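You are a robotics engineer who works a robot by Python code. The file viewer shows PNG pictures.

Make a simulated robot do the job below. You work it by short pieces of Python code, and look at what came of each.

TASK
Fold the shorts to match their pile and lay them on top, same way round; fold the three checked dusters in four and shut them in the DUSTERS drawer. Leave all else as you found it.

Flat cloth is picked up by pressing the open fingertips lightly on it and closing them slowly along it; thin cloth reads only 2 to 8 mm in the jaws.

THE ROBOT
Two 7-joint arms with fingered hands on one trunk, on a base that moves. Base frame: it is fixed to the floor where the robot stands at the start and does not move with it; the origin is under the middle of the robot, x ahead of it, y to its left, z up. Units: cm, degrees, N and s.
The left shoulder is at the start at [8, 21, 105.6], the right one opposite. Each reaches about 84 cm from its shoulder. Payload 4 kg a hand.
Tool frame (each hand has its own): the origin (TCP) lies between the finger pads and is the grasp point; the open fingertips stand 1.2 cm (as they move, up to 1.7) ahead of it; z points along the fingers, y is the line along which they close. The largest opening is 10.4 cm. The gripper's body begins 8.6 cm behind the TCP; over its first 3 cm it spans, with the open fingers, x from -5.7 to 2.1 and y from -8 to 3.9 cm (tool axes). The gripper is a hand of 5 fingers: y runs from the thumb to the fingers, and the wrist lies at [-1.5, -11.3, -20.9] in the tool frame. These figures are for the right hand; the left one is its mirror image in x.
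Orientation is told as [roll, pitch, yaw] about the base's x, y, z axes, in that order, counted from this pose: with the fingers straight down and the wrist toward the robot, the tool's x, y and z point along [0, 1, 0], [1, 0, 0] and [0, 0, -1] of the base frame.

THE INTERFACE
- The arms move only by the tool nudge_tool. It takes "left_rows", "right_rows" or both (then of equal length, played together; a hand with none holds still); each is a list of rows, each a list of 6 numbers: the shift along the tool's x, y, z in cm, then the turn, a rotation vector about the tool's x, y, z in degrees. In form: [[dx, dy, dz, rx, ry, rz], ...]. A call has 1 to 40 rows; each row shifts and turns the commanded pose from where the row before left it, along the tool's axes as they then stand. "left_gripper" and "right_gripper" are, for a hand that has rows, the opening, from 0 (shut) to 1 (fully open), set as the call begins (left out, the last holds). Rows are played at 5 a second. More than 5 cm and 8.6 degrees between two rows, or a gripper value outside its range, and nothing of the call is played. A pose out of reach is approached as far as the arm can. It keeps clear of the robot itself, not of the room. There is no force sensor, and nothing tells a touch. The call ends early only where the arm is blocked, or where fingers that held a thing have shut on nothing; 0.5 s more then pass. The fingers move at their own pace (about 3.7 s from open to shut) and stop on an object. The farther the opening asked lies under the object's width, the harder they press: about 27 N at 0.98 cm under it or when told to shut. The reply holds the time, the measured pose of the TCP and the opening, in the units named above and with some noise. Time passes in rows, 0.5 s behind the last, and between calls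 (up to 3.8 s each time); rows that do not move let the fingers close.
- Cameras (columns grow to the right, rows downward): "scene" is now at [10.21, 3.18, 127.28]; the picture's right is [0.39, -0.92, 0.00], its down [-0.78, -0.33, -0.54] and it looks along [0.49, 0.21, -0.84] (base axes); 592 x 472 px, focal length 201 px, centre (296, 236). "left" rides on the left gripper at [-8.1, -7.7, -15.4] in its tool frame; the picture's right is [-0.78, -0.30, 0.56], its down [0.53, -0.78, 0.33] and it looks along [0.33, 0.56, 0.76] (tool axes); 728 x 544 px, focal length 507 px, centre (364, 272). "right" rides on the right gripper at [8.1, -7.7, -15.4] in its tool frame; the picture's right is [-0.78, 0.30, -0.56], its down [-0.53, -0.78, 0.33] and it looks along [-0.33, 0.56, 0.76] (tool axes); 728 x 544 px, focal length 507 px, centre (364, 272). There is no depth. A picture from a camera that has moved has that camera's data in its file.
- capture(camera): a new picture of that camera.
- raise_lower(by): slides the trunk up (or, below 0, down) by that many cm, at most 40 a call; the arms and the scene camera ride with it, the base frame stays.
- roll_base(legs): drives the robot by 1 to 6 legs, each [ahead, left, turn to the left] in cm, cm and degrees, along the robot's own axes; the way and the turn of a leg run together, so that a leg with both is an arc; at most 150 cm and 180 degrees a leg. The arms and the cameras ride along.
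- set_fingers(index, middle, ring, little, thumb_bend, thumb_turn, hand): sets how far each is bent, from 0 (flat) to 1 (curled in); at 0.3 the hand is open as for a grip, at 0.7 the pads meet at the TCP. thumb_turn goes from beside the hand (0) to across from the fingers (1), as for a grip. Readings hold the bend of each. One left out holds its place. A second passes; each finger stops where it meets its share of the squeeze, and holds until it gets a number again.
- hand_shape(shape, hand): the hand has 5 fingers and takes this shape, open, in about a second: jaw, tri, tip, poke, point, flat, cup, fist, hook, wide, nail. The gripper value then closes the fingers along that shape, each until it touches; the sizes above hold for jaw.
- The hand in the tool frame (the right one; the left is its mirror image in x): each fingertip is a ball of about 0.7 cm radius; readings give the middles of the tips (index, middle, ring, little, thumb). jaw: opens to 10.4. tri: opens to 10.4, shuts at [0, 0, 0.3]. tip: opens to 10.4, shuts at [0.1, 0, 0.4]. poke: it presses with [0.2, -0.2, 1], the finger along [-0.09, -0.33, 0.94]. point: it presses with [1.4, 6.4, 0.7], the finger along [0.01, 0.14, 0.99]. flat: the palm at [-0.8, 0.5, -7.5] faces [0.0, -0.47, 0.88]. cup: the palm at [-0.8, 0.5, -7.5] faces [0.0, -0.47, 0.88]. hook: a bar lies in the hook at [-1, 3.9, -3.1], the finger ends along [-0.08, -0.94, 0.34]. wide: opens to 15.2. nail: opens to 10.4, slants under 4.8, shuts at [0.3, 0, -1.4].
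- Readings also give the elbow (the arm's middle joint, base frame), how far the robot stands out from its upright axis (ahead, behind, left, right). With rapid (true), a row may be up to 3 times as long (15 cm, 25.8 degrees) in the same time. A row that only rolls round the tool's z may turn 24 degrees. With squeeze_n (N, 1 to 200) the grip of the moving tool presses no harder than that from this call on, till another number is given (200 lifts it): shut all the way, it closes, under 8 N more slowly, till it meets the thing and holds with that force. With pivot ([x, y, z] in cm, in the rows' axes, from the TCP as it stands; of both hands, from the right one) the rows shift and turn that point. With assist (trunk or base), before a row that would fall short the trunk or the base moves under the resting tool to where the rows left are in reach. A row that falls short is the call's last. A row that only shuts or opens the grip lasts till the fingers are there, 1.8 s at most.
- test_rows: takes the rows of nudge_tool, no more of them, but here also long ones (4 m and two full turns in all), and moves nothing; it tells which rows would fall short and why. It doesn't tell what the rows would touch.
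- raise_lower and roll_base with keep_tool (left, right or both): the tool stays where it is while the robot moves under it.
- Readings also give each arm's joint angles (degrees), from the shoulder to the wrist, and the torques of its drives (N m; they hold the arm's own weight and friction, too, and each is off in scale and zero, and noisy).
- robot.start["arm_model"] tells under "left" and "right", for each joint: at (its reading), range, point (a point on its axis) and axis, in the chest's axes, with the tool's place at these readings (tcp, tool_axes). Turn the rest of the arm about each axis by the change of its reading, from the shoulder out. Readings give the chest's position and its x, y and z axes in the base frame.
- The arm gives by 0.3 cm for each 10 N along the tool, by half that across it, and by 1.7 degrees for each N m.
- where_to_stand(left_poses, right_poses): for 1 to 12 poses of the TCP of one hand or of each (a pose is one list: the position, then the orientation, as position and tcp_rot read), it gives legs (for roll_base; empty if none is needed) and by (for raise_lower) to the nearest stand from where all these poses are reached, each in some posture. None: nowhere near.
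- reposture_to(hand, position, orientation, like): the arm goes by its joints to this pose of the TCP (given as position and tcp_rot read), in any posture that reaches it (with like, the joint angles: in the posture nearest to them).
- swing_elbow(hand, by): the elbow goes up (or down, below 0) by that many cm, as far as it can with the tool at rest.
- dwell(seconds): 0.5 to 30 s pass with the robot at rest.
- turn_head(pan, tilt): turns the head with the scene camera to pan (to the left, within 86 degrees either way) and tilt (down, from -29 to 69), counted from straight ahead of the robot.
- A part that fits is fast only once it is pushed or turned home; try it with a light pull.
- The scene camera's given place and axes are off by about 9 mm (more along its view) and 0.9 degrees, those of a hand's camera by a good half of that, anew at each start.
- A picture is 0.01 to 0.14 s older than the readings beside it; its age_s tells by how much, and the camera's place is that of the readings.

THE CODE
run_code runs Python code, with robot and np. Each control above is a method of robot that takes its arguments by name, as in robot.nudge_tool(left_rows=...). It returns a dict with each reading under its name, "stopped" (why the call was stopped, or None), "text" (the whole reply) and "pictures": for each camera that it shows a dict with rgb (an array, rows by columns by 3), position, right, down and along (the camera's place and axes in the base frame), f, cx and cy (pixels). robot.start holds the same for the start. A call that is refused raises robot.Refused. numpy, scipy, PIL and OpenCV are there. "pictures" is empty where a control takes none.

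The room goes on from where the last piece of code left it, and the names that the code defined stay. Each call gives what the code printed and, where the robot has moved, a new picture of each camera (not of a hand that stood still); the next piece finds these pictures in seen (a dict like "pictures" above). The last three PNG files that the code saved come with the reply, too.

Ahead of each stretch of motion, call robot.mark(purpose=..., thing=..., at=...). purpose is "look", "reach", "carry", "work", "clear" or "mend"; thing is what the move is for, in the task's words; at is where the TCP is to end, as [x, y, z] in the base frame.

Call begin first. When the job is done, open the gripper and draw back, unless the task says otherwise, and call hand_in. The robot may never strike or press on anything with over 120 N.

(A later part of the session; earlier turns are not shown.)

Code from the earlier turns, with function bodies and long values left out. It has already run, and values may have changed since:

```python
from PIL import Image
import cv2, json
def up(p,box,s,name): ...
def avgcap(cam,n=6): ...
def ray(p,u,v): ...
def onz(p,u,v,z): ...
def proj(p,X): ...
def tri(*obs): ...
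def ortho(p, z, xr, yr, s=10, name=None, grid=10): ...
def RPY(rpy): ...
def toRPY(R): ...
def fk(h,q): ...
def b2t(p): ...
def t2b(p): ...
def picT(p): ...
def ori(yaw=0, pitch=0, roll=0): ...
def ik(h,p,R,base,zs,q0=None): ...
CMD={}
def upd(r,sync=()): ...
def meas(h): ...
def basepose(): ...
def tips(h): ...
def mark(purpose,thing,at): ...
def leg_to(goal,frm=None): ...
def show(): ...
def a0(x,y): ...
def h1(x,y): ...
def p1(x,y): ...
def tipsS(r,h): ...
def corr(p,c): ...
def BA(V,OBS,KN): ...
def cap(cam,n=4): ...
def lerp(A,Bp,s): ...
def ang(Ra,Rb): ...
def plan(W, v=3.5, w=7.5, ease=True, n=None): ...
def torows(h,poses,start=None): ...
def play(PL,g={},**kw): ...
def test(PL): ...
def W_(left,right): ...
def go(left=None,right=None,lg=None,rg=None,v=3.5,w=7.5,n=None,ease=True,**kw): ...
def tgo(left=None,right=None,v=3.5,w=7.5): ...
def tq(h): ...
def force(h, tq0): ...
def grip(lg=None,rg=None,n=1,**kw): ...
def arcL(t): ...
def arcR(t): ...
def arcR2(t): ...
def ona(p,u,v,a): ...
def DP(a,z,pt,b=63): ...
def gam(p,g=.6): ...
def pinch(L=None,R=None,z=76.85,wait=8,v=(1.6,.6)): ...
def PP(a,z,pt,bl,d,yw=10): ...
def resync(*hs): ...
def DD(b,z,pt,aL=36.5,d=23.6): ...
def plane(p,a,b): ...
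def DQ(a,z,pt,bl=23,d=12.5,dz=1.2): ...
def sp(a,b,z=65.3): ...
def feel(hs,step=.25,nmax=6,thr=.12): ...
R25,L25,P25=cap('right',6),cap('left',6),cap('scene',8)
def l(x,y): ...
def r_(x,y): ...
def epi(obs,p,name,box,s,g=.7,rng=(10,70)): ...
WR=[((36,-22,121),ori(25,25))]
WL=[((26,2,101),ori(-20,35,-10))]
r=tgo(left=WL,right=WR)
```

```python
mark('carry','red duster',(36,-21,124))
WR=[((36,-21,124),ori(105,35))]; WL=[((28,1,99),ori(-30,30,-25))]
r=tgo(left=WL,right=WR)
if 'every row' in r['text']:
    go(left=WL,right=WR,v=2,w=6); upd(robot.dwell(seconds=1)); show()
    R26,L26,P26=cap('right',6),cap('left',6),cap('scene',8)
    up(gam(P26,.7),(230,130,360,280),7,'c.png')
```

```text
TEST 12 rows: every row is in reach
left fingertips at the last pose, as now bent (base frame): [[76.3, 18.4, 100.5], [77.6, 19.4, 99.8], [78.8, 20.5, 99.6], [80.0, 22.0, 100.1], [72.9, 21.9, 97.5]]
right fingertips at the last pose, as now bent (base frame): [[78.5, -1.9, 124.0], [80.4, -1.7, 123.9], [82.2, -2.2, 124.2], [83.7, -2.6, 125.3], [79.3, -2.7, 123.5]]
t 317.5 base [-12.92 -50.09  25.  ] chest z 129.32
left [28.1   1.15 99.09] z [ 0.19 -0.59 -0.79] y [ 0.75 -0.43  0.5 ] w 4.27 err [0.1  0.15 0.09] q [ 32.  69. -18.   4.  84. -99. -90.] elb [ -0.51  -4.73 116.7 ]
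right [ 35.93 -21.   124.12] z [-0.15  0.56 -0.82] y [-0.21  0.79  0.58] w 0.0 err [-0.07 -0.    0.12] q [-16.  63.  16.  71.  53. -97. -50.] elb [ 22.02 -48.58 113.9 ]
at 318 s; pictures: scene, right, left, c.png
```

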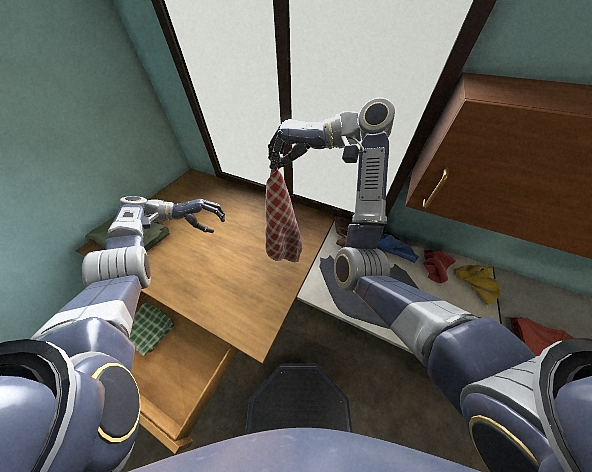

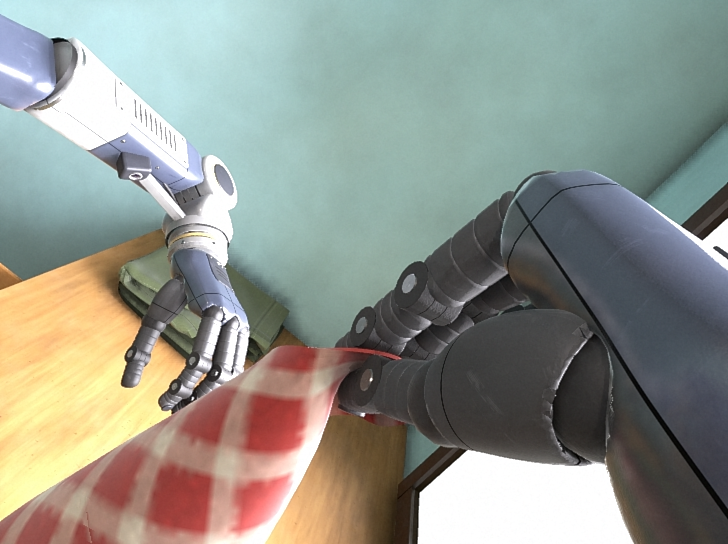

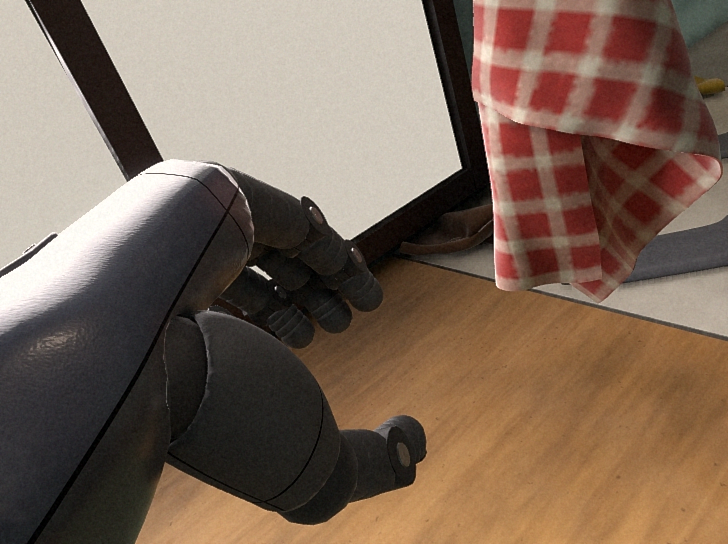

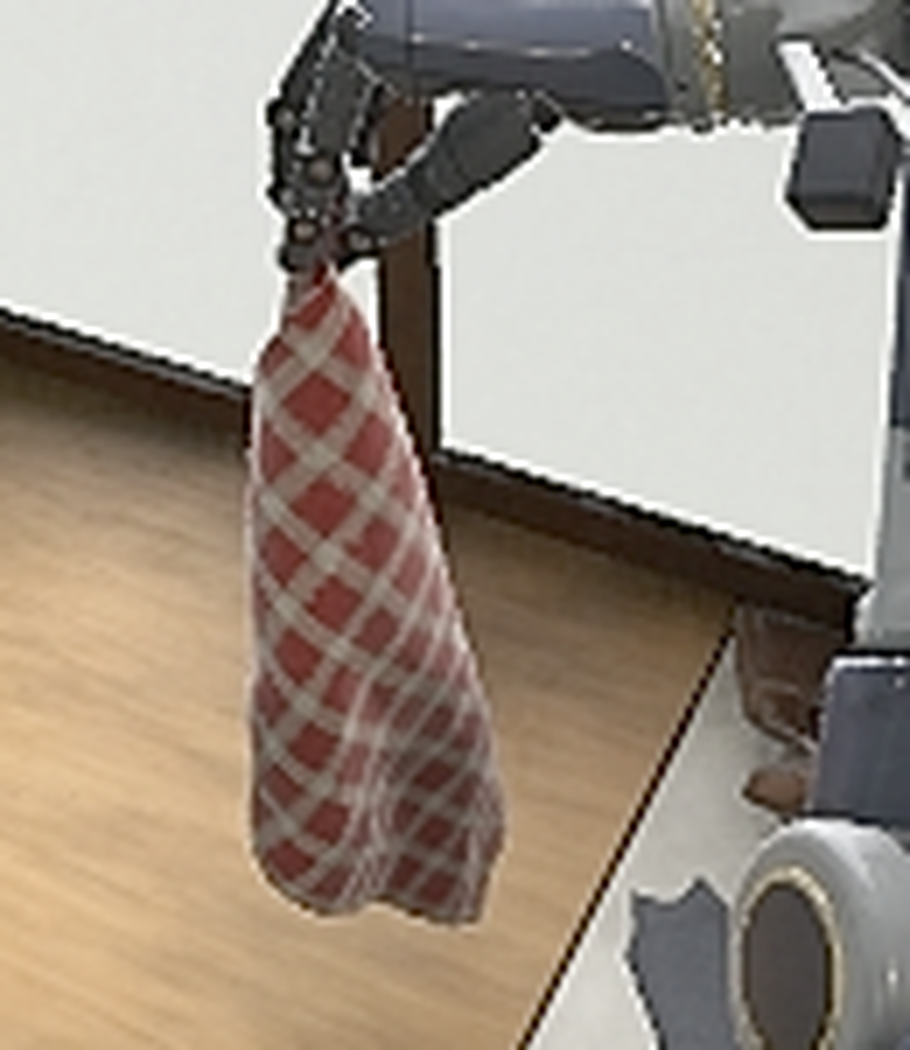

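```python
def onb(p,u,v,b):
    o,d=ray(p,u,v); return o+d*(b-o[1])/d[1]
print(L26['position'],[onb(L26,600,280,b) for b in(-16,-19,-22)],[onb(L26,600,303,b) for b in(-22,-26)],[onb(L26,478,100,b) for b in(-16,-19,-22)])
up(gam(L26,.7),(450,0,728,330),3.5,'a.png')
mark('reach','red duster',(28,-8,92))
WL=[((27,-9,93),ori(-25,35,-25))]
r=tgo(left=WL)
if 'every row' in r['text']:
    go(left=WL,v=2.5); show(); L27=cap('left',6); up(gam(L27,.7),(350,0,728,400),3,'b.png')
```

```text
[ 14.43   8.17 110.17] [array([ 29.13, -16.  ,  91.76]), array([ 30.95, -19.  ,  89.48]), array([ 32.78, -22.  ,  87.19])] [array([ 33.01, -22.  ,  85.  ]), array([ 35.47, -26.  ,  81.66])] [array([ 35.47, -16.  , 103.22]), array([ 38.08, -19.  , 102.36]), array([ 40.69, -22.  , 101.5 ])]
TEST 5 rows: every row is in reach
left fingertips at the last pose, as now bent (base frame): [[74.0, 8.9, 94.6], [75.2, 9.9, 94.0], [76.3, 11.1, 93.9], [77.3, 12.8, 94.3], [70.5, 11.9, 91.2]]
t 320.3 base [-12.92 -50.09  25.  ] chest z 129.25
left [27.01 -8.95 93.07] z [ 0.29 -0.6  -0.74] y [ 0.74 -0.35  0.58] w 4.27 err [0.01 0.05 0.07] q [ 36.  37. -18.  46.  86. -91. -78.] elb [ -7.31 -13.33 104.1 ]
right [ 35.93 -21.02 124.12] z [-0.15  0.56 -0.82] y [-0.21  0.79  0.58] w 0.0 err [-0.07 -0.02  0.12] q [-16.  63.  16.  70.  53. -97. -50.] elb [ 22.12 -48.56 113.8 ]
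at 320 s; pictures: scene, left, a.png, b.png
```

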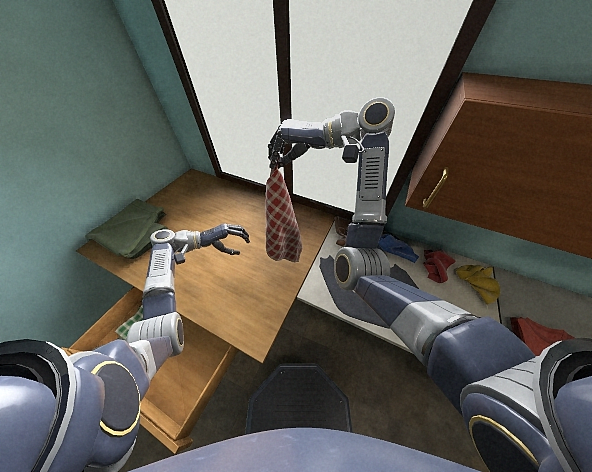

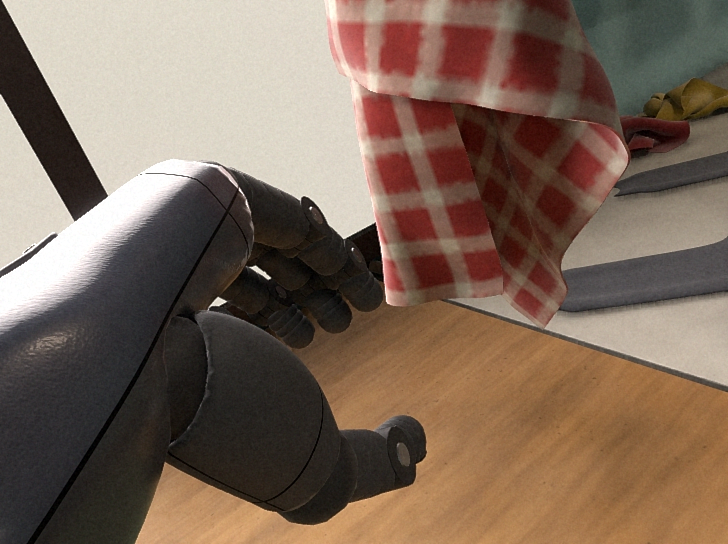

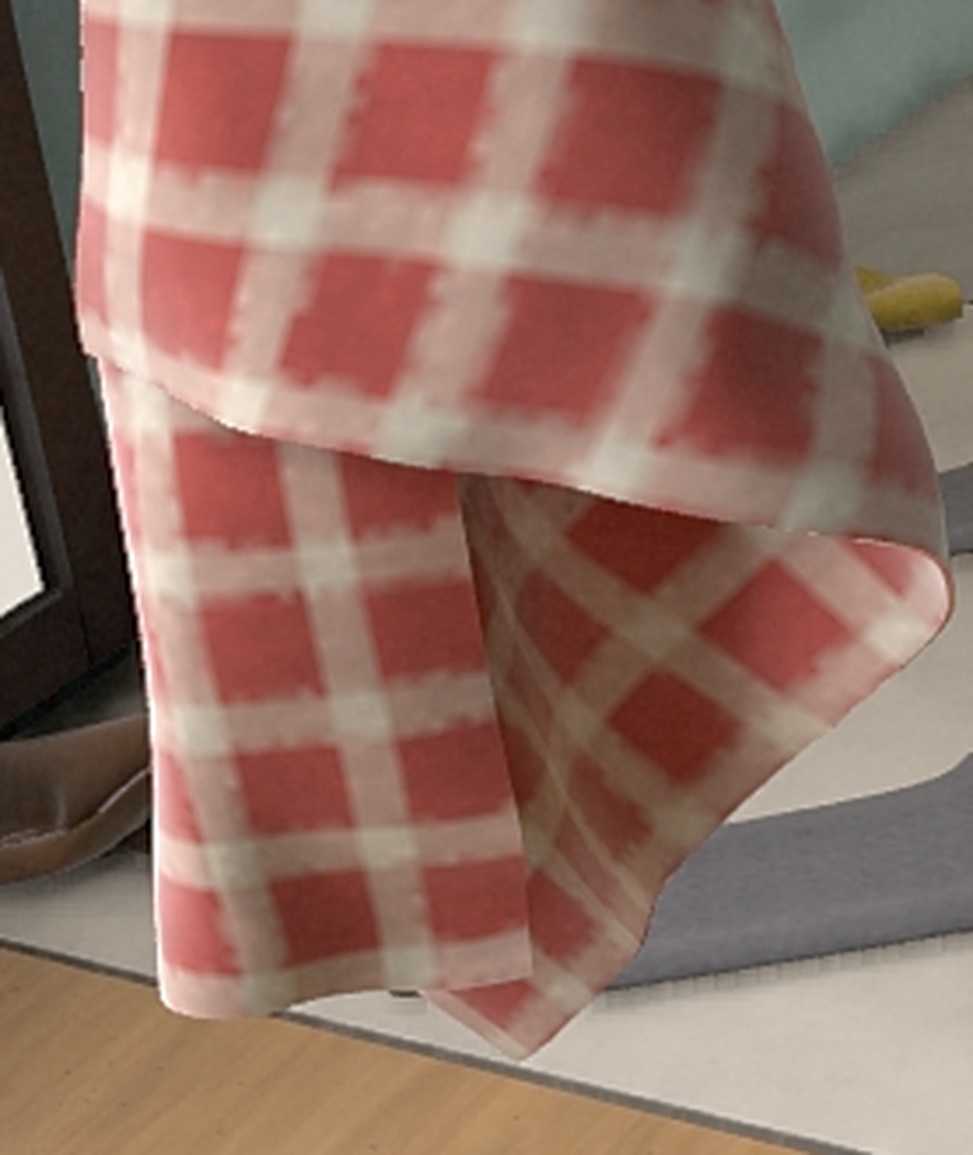

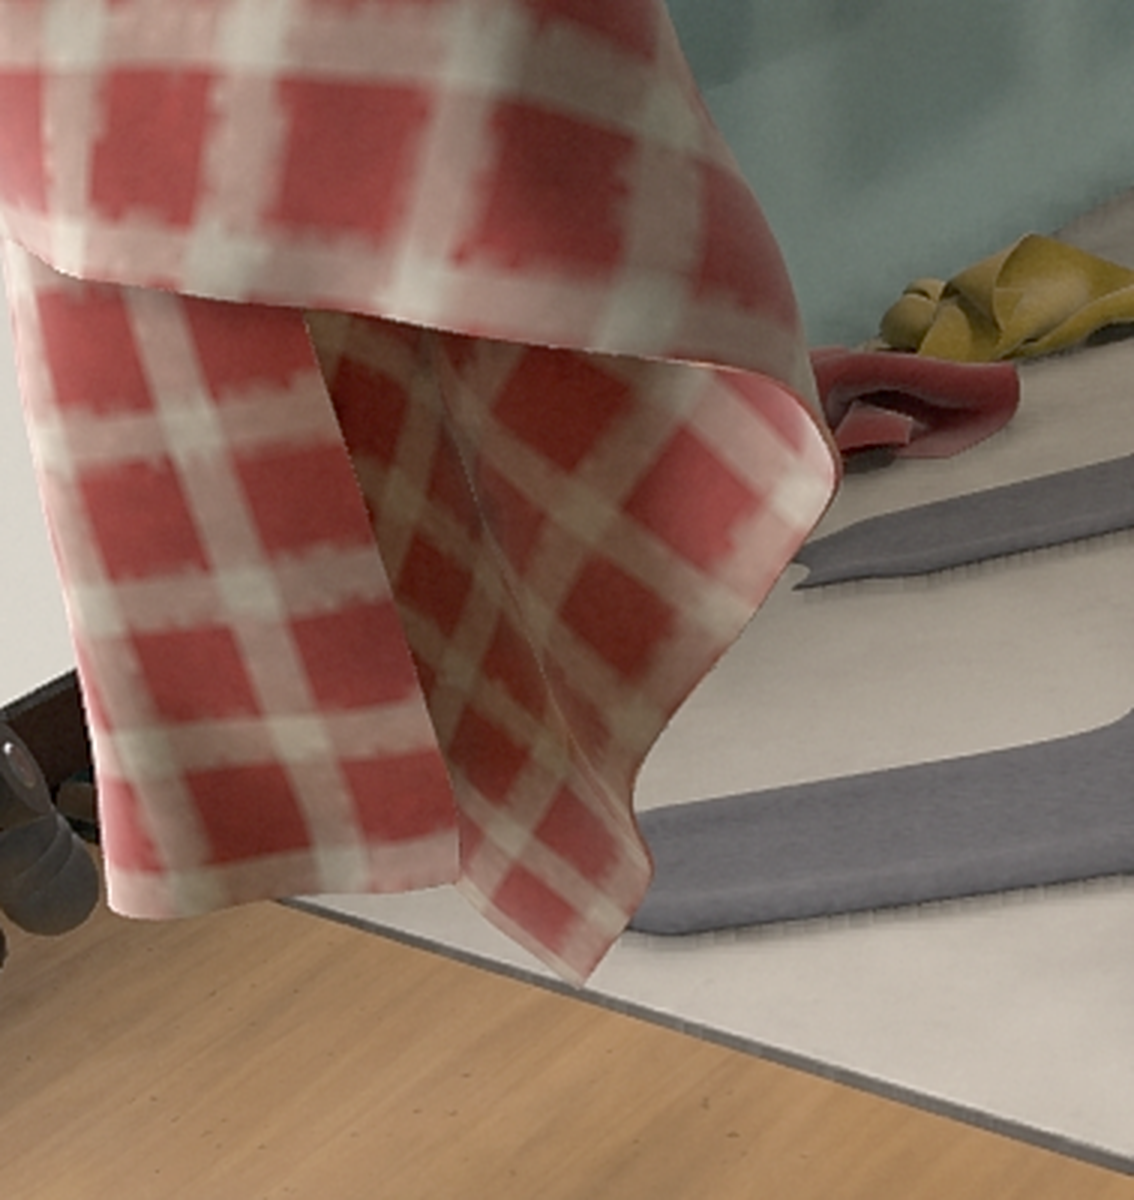

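```python
def A(x,y): return (L26,450+x/3.5,y/3.5)
def B(x,y): return (L27,350+x/3,y/3)
print(L26['position'],L27['position'])
pp={'c':(A(530,978),B(460,882)),'x1':(A(383,850),B(300,748)),'x2':(A(358,712),B(250,590)),'x3':(A(325,570),B(188,432)),'y0':(A(262,995),B(192,897)),'y1':(A(228,865),B(140,752)),'fold':(A(168,1008),B(115,910)),'d':(A(523,1058),B(582,988)),'wrap':(A(950,590),B(838,470)),'wrapx':(A(425,435),B(225,270)),'in1':(A(655,642),B(620,510))}
for k,v in pp.items(): print(k,tri(*v))
print(proj(P26,[tri(*pp[k])[0] for k in('c','d','wrap','fold')])*7-np.array([230,130])*7)
```

```text
[ 14.43   8.17 110.17] [ 12.01  -2.59 102.76]
c (array([ 31.42, -19.95,  88.82]), [0.0, 0.0])
x1 (array([ 33.59, -18.93,  91.93]), [0.07, 0.07])
x2 (array([ 33.48, -18.72,  95.16]), [0.0, 0.0])
x3 (array([ 33.41, -18.33,  98.23]), [0.01, 0.01])
y0 (array([ 35.34, -16.69,  89.46]), [0.04, 0.04])
y1 (array([ 35.51, -16.68,  92.62]), [0.01, 0.01])
fold (array([ 37.31, -16.01,  89.08]), [0.05, 0.05])
d (array([ 36.49, -27.57,  80.36]), [0.05, 0.05])
wrap (array([ 25.82, -24.43,  95.13]), [0.17, 0.17])
wrapx (array([ 30.95, -18.03, 100.74]), [0.0, 0.0])
in1 (array([ 31.3 , -25.8 ,  93.63]), [0.21, 0.21])
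[[318.46 866.  ]
 [485.2  925.05]
 [332.34 915.49]
 [307.1  760.55]]
at 320 s; pictures: none, as the robot has not moved
```

```python
def frame(z,y):
    z=np.array(z,float);z/=np.linalg.norm(z);y=np.array(y,float);y-=z*(y@z);y/=np.linalg.norm(y);return np.array([np.cross(y,z),y,z]).T
def hor(az,dn): # left hand level: fingers toward azimuth az, tipped down by dn; thumb on its right
    a=np.radians(az);d=np.radians(dn);return frame([np.cos(a)*np.cos(d),np.sin(a)*np.cos(d),-np.sin(d)],[-np.sin(a),np.cos(a),0])
LH=hor(-40,15)
WL=[((25,-8,92),lerp(CMD['left'],(CMD['left'][0],LH),.5)[1]),((26,-9,92),LH)]; WR=[((36,-21,124),ori(68,33)),((36,-21,124),ori(32,32))]
r=tgo(left=WL,right=WR)
if 'every row' in r['text']:
    mark('reach','red duster',(26,-9,92))
    go(left=WL,right=WR,lg=.35,v=2,w=6); upd(robot.dwell(seconds=1)); show()
    L28,P28=cap('left',6),cap('scene',8); up(gam(P28,.7),(220,160,340,280),8,'c.png')
```

```text
TEST 12 rows: every row is in reach
left fingertips at the last pose, as now bent (base frame): [[73.9, 12.3, 92.6], [73.6, 12.7, 91.0], [73.1, 13.3, 89.5], [72.3, 14.6, 88.3], [69.4, 8.7, 92.0]]
right fingertips at the last pose, as now bent (base frame): [[79.7, -1.5, 124.0], [80.4, -3.3, 123.8], [80.5, -5.1, 124.1], [80.7, -6.7, 125.3], [79.2, -2.5, 123.5]]
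t 324.9 base [-12.92 -50.09  25.  ] chest z 129.28
left [25.99 -8.95 92.11] z [ 0.74 -0.62 -0.26] y [0.64 0.76 0.01] w 3.56 err [-0.01  0.05  0.11] q [ 37.   3. -10.  78.  83. -54. -13.] elb [-15.37 -28.38  99.2 ]
right [ 35.95 -20.96 124.13] z [ 0.46  0.28 -0.84] y [0.71 0.45 0.54] w 0.0 err [-0.05  0.04  0.13] q [-39.  52.   0.  97. -30. -83.  16.] elb [ 12.73 -45.92 109.1 ]
at 325 s; pictures: scene, right, left, c.png
```

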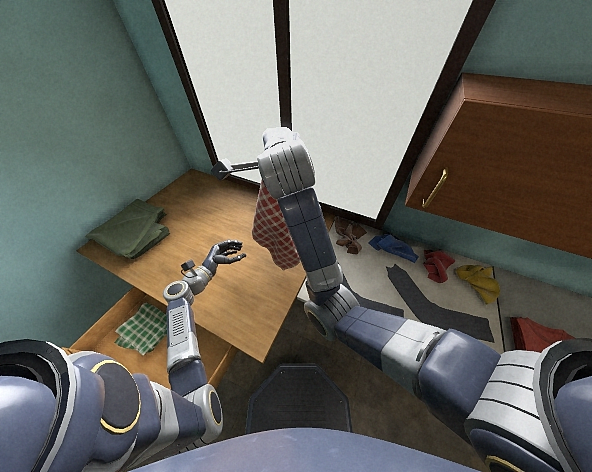

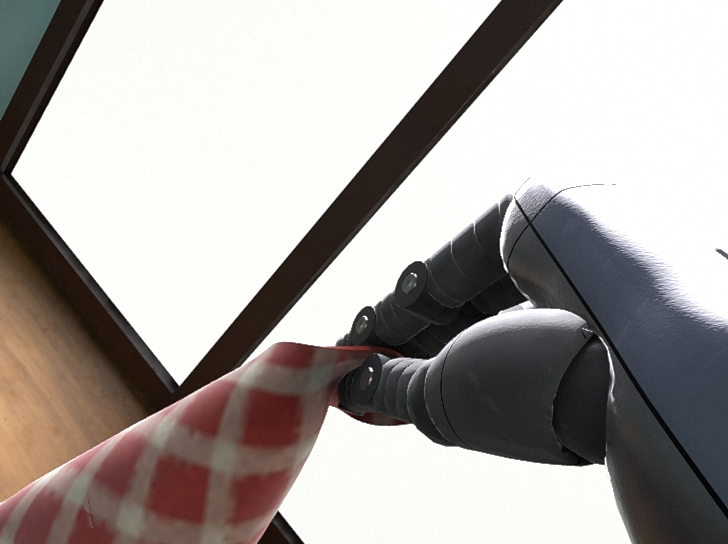

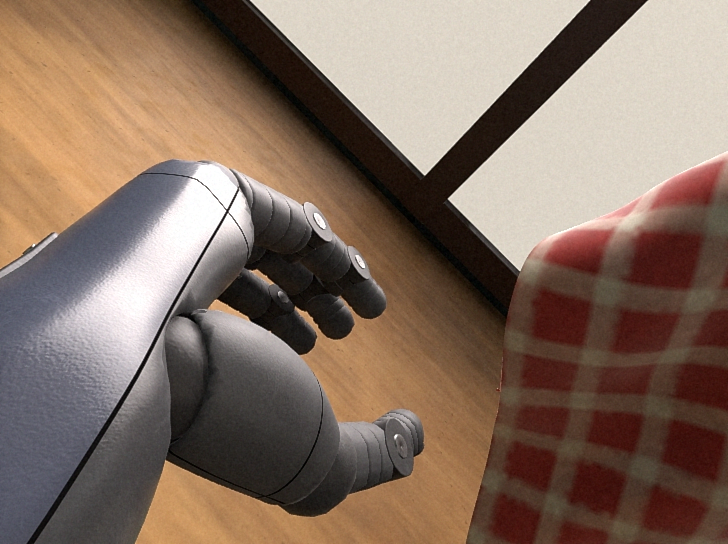

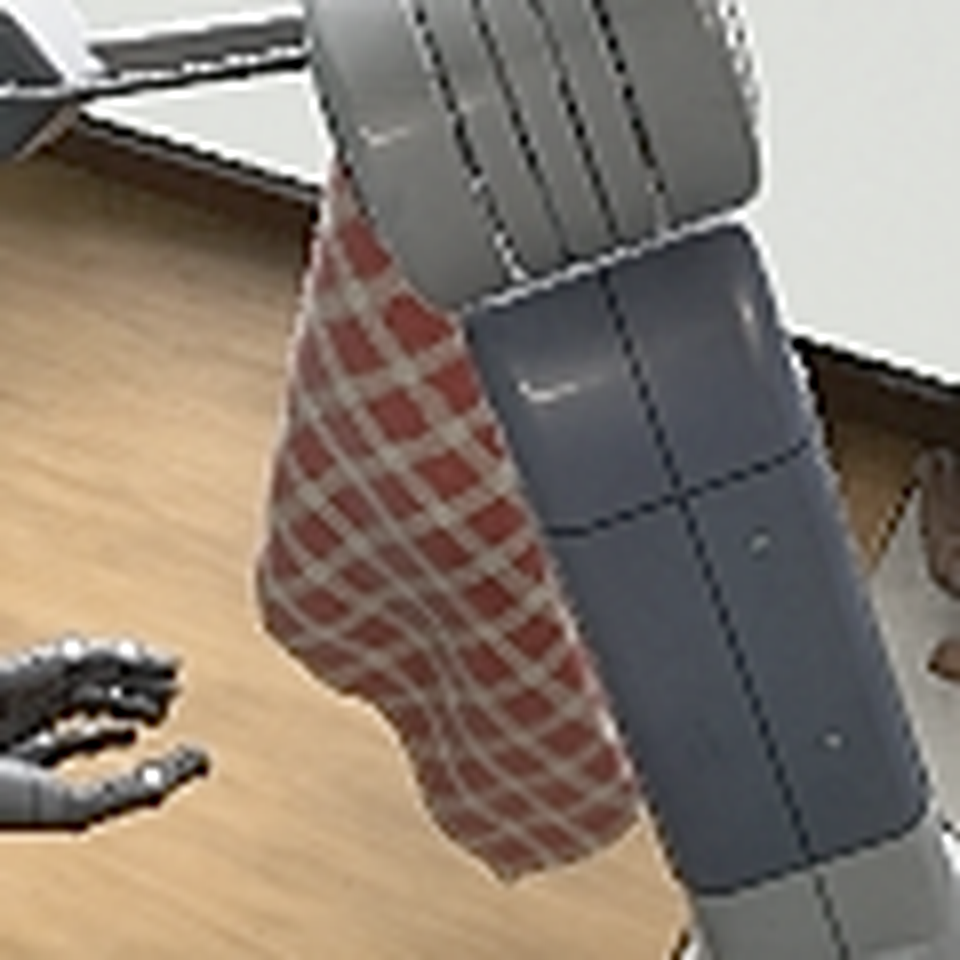

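```python
show()
import inspect
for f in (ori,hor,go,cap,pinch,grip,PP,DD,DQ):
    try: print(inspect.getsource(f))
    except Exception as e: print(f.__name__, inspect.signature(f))
S=cap('scene','S29'); L=cap('left','L29'); R_=cap('right','R29')
```

```text
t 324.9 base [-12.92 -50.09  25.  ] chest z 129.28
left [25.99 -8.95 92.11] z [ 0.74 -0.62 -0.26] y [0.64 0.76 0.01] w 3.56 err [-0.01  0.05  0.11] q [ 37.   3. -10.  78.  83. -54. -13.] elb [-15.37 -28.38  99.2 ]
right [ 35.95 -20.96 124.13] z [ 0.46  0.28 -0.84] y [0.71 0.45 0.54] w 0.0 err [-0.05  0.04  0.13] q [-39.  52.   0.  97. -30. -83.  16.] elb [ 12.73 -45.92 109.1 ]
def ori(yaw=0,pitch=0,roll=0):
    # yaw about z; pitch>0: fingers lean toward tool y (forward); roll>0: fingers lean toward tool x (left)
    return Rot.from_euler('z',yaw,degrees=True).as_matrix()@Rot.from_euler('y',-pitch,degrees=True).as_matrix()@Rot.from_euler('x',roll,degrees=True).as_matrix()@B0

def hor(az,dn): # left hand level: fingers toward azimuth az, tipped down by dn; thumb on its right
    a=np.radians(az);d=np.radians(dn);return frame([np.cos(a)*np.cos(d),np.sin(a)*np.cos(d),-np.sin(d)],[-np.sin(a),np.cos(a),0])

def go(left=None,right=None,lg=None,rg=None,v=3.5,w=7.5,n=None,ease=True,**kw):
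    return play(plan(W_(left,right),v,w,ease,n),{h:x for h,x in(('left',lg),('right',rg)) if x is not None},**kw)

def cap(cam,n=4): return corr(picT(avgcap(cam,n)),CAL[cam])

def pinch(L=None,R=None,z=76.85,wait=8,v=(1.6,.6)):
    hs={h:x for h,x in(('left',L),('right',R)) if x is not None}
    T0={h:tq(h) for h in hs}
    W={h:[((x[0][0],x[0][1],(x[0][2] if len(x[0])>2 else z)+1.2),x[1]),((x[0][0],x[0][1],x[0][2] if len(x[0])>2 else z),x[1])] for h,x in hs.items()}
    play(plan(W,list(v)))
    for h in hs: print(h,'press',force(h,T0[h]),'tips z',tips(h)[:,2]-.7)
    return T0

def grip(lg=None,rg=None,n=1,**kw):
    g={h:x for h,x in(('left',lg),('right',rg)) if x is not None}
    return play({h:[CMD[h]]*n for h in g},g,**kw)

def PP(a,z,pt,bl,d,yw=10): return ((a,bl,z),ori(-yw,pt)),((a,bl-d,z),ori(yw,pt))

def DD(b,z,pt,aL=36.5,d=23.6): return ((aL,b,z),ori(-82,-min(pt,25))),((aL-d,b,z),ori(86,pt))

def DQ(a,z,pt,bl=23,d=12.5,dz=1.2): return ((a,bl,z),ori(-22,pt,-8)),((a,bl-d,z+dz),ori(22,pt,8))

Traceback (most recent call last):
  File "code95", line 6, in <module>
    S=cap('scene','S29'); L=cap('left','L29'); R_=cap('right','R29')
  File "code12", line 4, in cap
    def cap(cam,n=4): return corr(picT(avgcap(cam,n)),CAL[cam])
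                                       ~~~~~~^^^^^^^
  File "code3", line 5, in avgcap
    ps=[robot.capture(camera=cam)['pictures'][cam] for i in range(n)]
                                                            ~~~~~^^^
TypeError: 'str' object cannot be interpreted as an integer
at 325 s; pictures: none, as the robot has not moved
```

```python
S29=cap('scene'); L29=cap('left'); R29=cap('right')
print(S29.keys())
from PIL import Image
Image.fromarray(np.clip(S29['rgb'],0,255).astype('uint8')).resize((1184,944),Image.LANCZOS).save('S29.png')
Image.fromarray(np.clip(L29['rgb'],0,255).astype('uint8')).save('L29.png')
Image.fromarray(np.clip(R29['rgb'],0,255).astype('uint8')).save('R29.png')
```

```text
dict_keys(['position', 'right', 'down', 'along', 'f', 'cx', 'cy', 'age_s', 'rgb'])
at 325 s; pictures: S29.png, L29.png, R29.png
```

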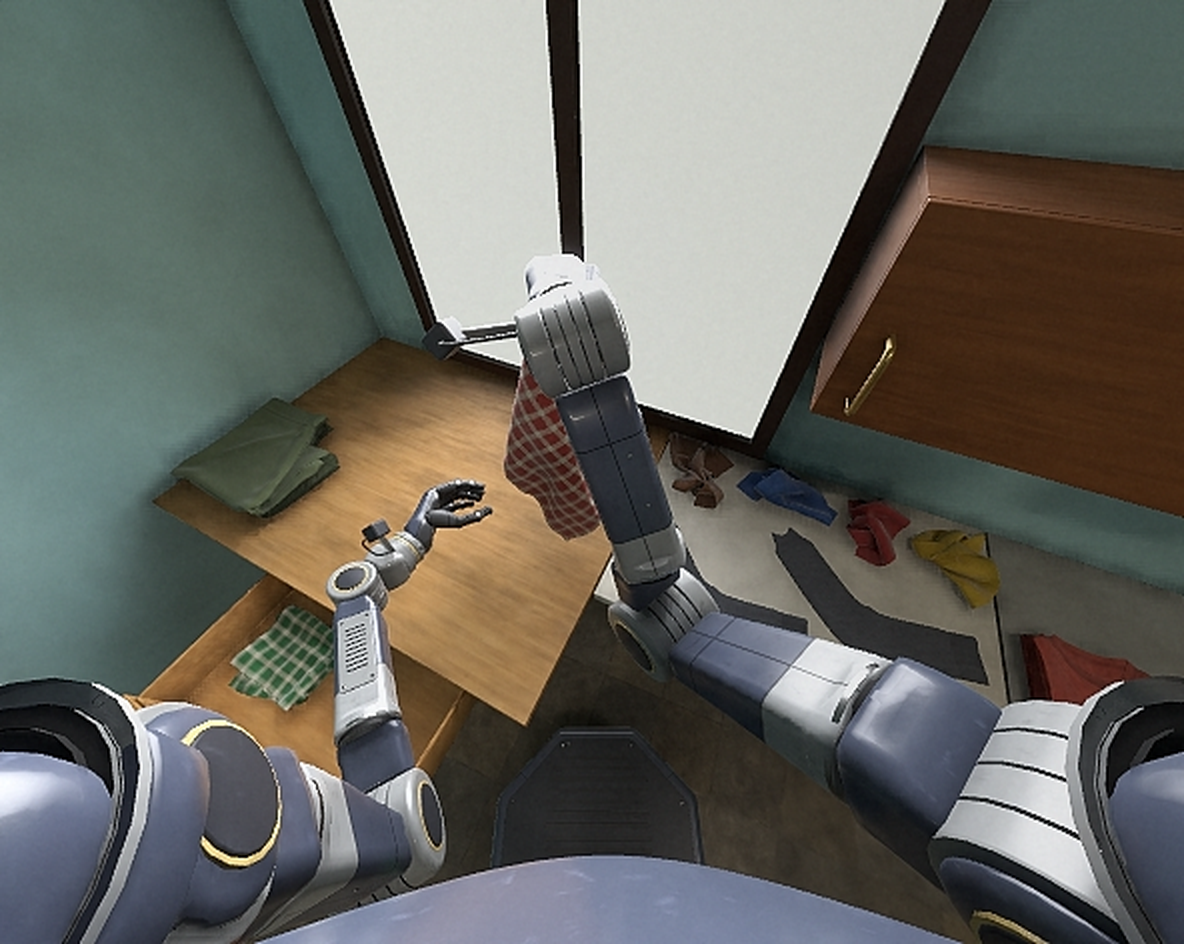

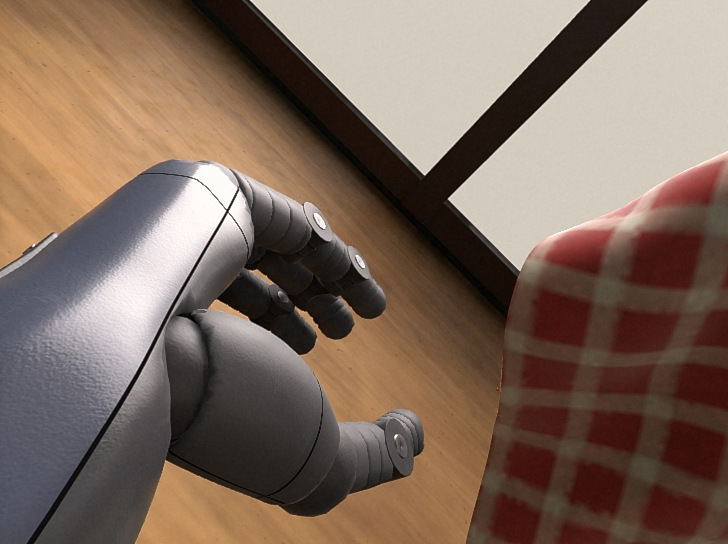

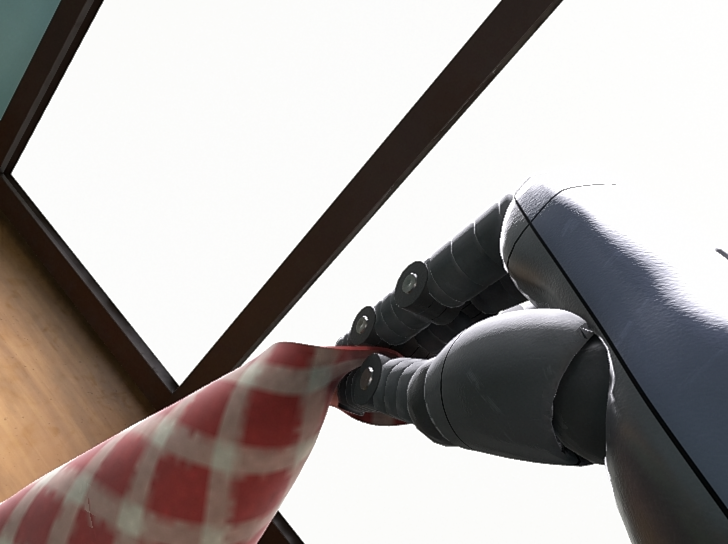

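```python
import os,glob
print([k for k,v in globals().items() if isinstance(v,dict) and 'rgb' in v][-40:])
print(sorted(glob.glob('*.png'),key=os.path.getmtime)[-20:])
up(gam(S29,.8),(230,160,330,290),8,'a.png')
```

```text
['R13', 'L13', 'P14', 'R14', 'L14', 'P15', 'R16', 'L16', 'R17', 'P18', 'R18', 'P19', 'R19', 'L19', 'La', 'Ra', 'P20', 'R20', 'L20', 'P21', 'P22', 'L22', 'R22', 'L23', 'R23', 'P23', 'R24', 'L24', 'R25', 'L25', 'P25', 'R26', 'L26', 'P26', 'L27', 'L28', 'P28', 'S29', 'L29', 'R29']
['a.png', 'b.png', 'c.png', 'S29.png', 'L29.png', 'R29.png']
at 325 s; pictures: a.png
```

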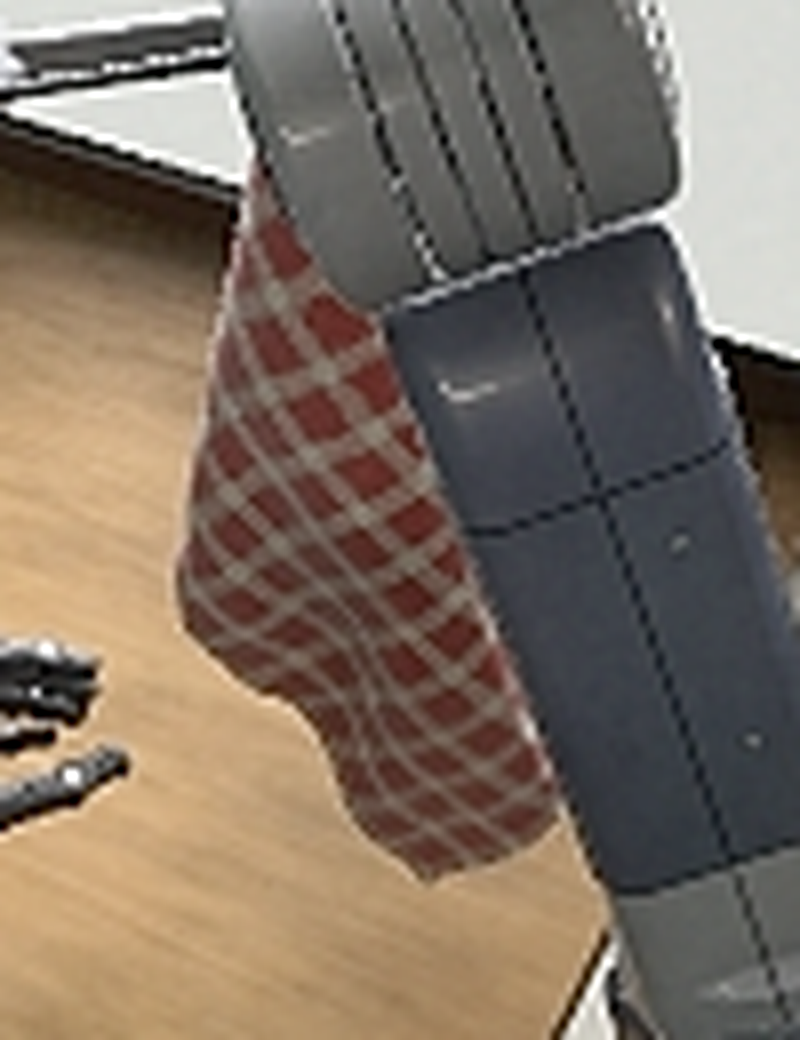

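```python
def sv(p,name,g=.75,s=1): 
    im=Image.fromarray(gam(p,g)['rgb']); im.resize((int(im.width*s),int(im.height*s)),Image.LANCZOS).save(name)
sv(L26,'a.png'); sv(L27,'b.png'); up(gam(P26,.75),(220,130,380,320),5,'c.png')
for n in ('L24','L25','L26','L27','L29','P25','P26','S29'):
    p=globals()[n]; print(n,p['position'].round(1),p['along'].round(2),p['down'].round(2))
```

```text
L24 [ 24.   -7.4 103.8] [ 0.84  0.13 -0.53] [-0.47  0.67 -0.57]
L25 [ 24.   -7.4 103.8] [ 0.84  0.13 -0.53] [-0.47  0.67 -0.57]
L26 [ 14.4   8.2 110.2] [ 0.77 -0.46 -0.44] [-0.18  0.51 -0.84]
L27 [ 12.   -2.6 102.8] [ 0.83 -0.41 -0.36] [-0.15  0.46 -0.87]
L29 [ 11.2  -6.6 103.7] [ 0.85  0.   -0.52] [-0.37 -0.71 -0.6 ]
P25 [ -3.  -45.4 138.3] [ 0.56  0.27 -0.78] [-0.71 -0.33 -0.62]
P26 [ -3.  -45.4 152.3] [ 0.56  0.27 -0.78] [-0.71 -0.33 -0.62]
S29 [ -3.1 -45.5 152.3] [ 0.56  0.27 -0.78] [-0.71 -0.33 -0.62]
at 325 s; pictures: a.png, b.png, c.png
```

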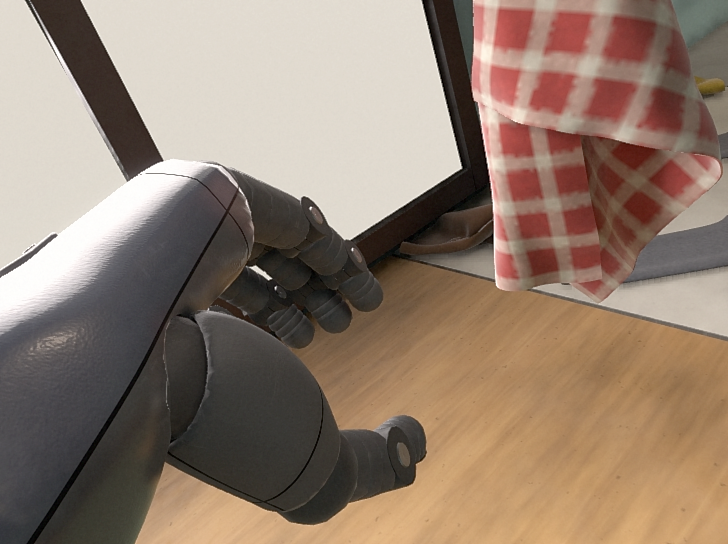

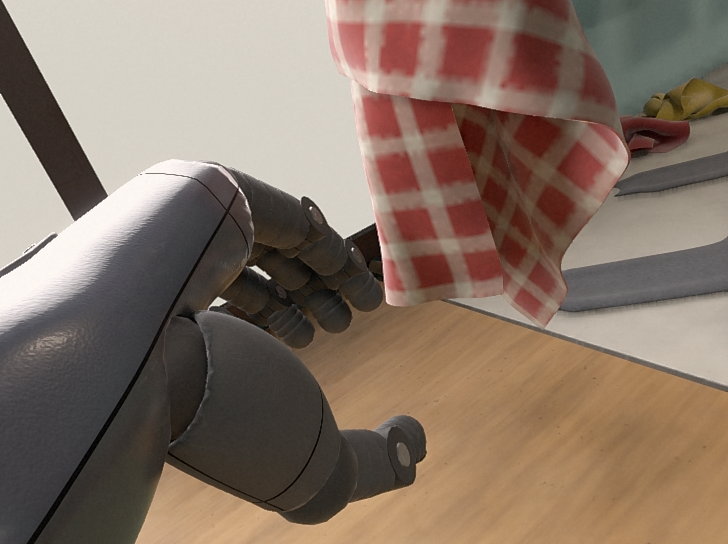

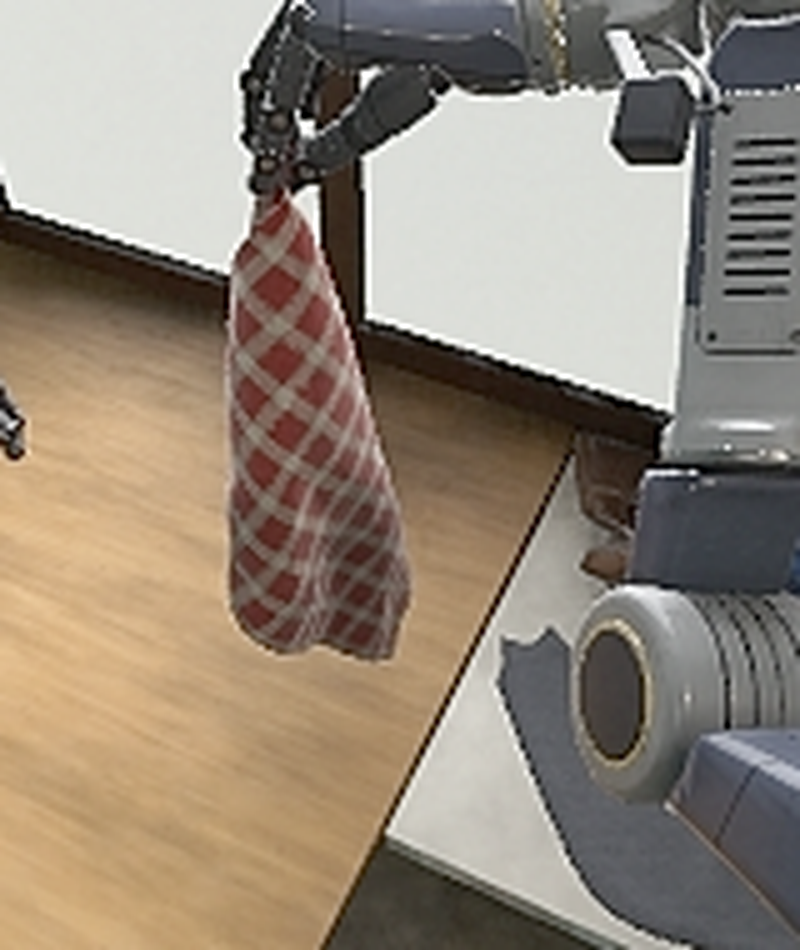

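```python
print('wrap extreme',tri((L29,528,255),(S29,253,236)))
print('diag corner', onz(S29,284,270,80.4))
print('c pred in L29',proj(L29,[35.3,-17,88.8]))
for az,dn in ((-35,3),(-30,0),(-40,5)):
    r=tgo(left=[((26.5,-10.5,90.3),hor(az,dn)),((34,-17,90.3),hor(az,dn))],right=[((36,-21,124),ori(55,32))]*2); print(az,dn,r['text'][:200])
```

```text
wrap extreme (array([ 30.87, -11.37,  96.88]), [0.95, 0.95])
diag corner [ 30.46 -23.54  80.4 ]
c pred in L29 [494.76 406.38]
TEST 7 rows: every row is in reach
left fingertips at the last pose, as now bent (base frame): [[80.2, 3.3, 91.0], [80.1, 3.4, 89.3], [79.8, 3.8, 87.8], [79.1, 4.8, 86.2], [76.6, -0.3, 90.4]]
right fingertips at the last pose, as now bent (base frame): [[79.3, -1.5, 124.0], [80.7, -2.8, 123.8], [81.4, -4.5, 124.1], [82.2, -5.8, 125.3], [79.2, -2.6, 123.5]]
-35 3 every row is in reach
left fingertips at the last pose, as now bent (base frame): [[80.2, 3.3, 91.0], [80.1, 3.4, 89.3], [79.8, 3.8, 87.8], [79.1, 4.8, 86.2], [76.6, -0.3, 90.4]]
right fingertips at t
TEST 7 rows: every row is in reach
left fingertips at the last pose, as now bent (base frame): [[80.0, 3.5, 91.1], [80.0, 3.5, 89.4], [79.8, 3.8, 87.8], [79.0, 4.7, 86.2], [76.7, -0.4, 90.4]]
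right fingertips at the last pose, as now bent (base frame): [[79.3, -1.5, 124.0], [80.7, -2.8, 123.8], [81.4, -4.5, 124.1], [82.2, -5.8, 125.3], [79.2, -2.6, 123.5]]
-30 0 every row is in reach
left fingertips at the last pose, as now bent (base frame): [[80.0, 3.5, 91.1], [80.0, 3.5, 89.4], [79.8, 3.8, 87.8], [79.0, 4.7, 86.2], [76.7, -0.4, 90.4]]
right fingertips at t
TEST 7 rows: every row is in reach
left fingertips at the last pose, as now bent (base frame): [[80.3, 3.1, 91.0], [80.2, 3.2, 89.3], [79.9, 3.7, 87.8], [79.2, 4.8, 86.3], [76.4, -0.2, 90.4]]
right fingertips at the last pose, as now bent (base frame): [[79.3, -1.5, 124.0], [80.7, -2.8, 123.8], [81.4, -4.5, 124.1], [82.2, -5.8, 125.3], [79.2, -2.6, 123.5]]
-40 5 every row is in reach
left fingertips at the last pose, as now bent (base frame): [[80.3, 3.1, 91.0], [80.2, 3.2, 89.3], [79.9, 3.7, 87.8], [79.2, 4.8, 86.3], [76.4, -0.2, 90.4]]
right fingertips at t
at 325 s; pictures: scene
```

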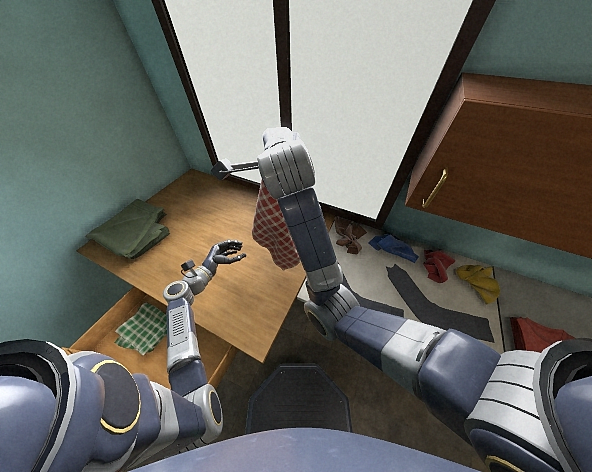

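```python
mark('reach','red checked duster',(34,-17,90.3))
go(left=[((26.5,-11.5,90.3),hor(-35,0))],right=[((36,-21,124),ori(45,32))],lg=.42,v=2,w=5)
L30=cap('left'); S30=cap('scene'); sv(L30,'a.png'); show()
```

```text
t 326.4 base [-12.92 -50.09  25.  ] chest z 129.28
left [ 26.5  -11.45  90.42] z [ 0.82 -0.58  0.  ] y [0.58 0.82 0.  ] w 4.21 err [0.   0.05 0.12] q [ 34.  -1. -11.  66. 112. -51. -32.] elb [-16.28 -29.73  99.3 ]
right [ 36.   -21.02 124.16] z [ 0.38  0.37 -0.85] y [0.6  0.6  0.53] w 0.0 err [ 0.   -0.02  0.16] q [-35.  51.   4. 100. -13. -82.   3.] elb [ 13.99 -46.95 108.8 ]
at 327 s; pictures: scene, right, left, a.png
```

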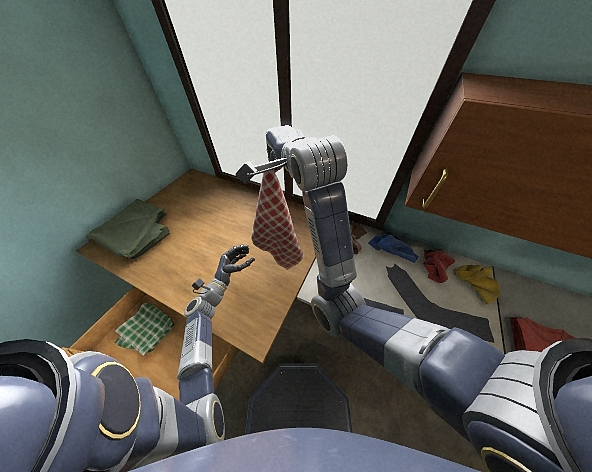

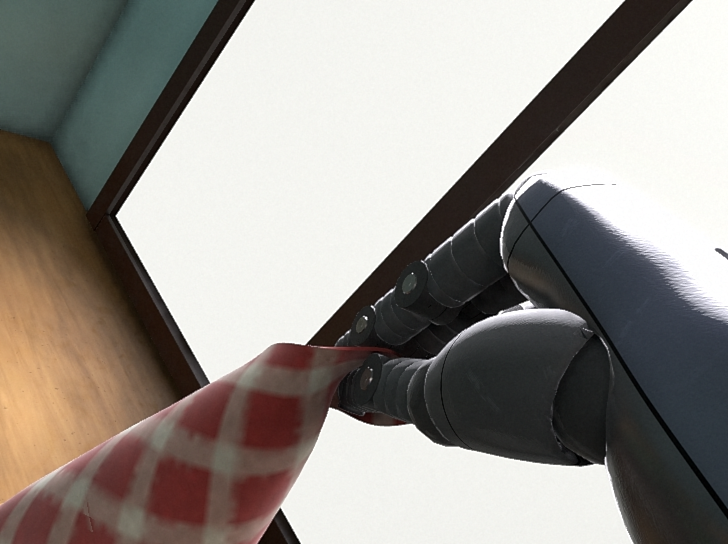

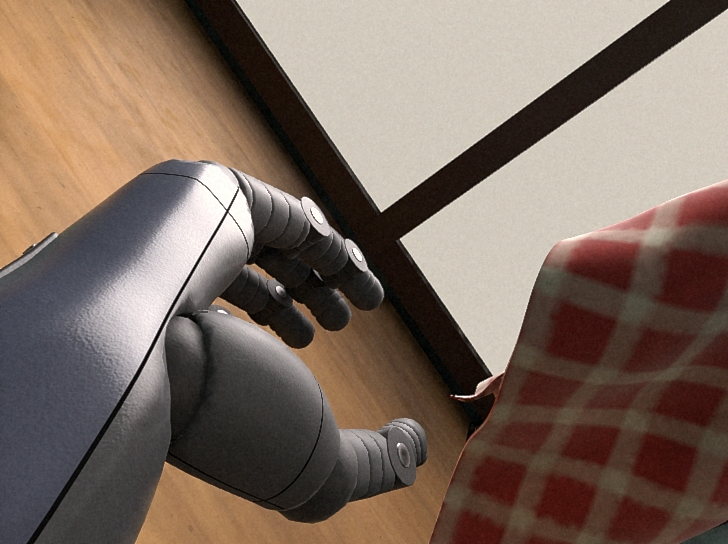

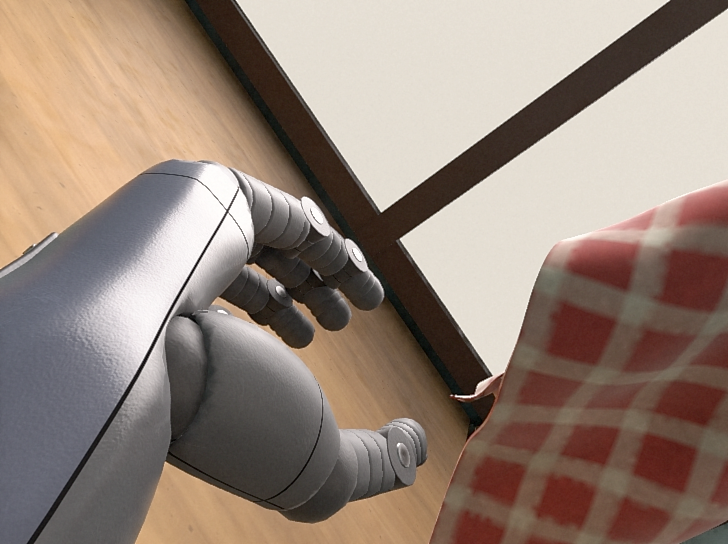

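```python
up(gam(L30,.7),(400,320,560,460),6,'a.png')
for z in (88.3,88.8,89.3): print(z,onz(L30,451,396,z))
print(L30['position'])
for p in ((34.7,-16.5,88.8),(34.7,-16.5,92),(37.5,-18,88.8),(40,-19,88.8)): print(p,proj(L30,p))
print(tri((L30,451,396),(L29,499,388)))
```

```text
88.3 [ 37.86 -17.59  88.3 ]
88.8 [ 36.42 -17.16  88.8 ]
89.3 [ 34.99 -16.72  89.3 ]
[ 9.41 -8.93 98.22]
(34.7, -16.5, 88.8) [440.18 399.04]
(34.7, -16.5, 92) [492.01 370.64]
(37.5, -18, 88.8) [461.4  400.34]
(40, -19, 88.8) [474.33 396.85]
(array([ 38.52, -17.67,  88.02]), [0.14, 0.14])
at 327 s; pictures: a.png
```

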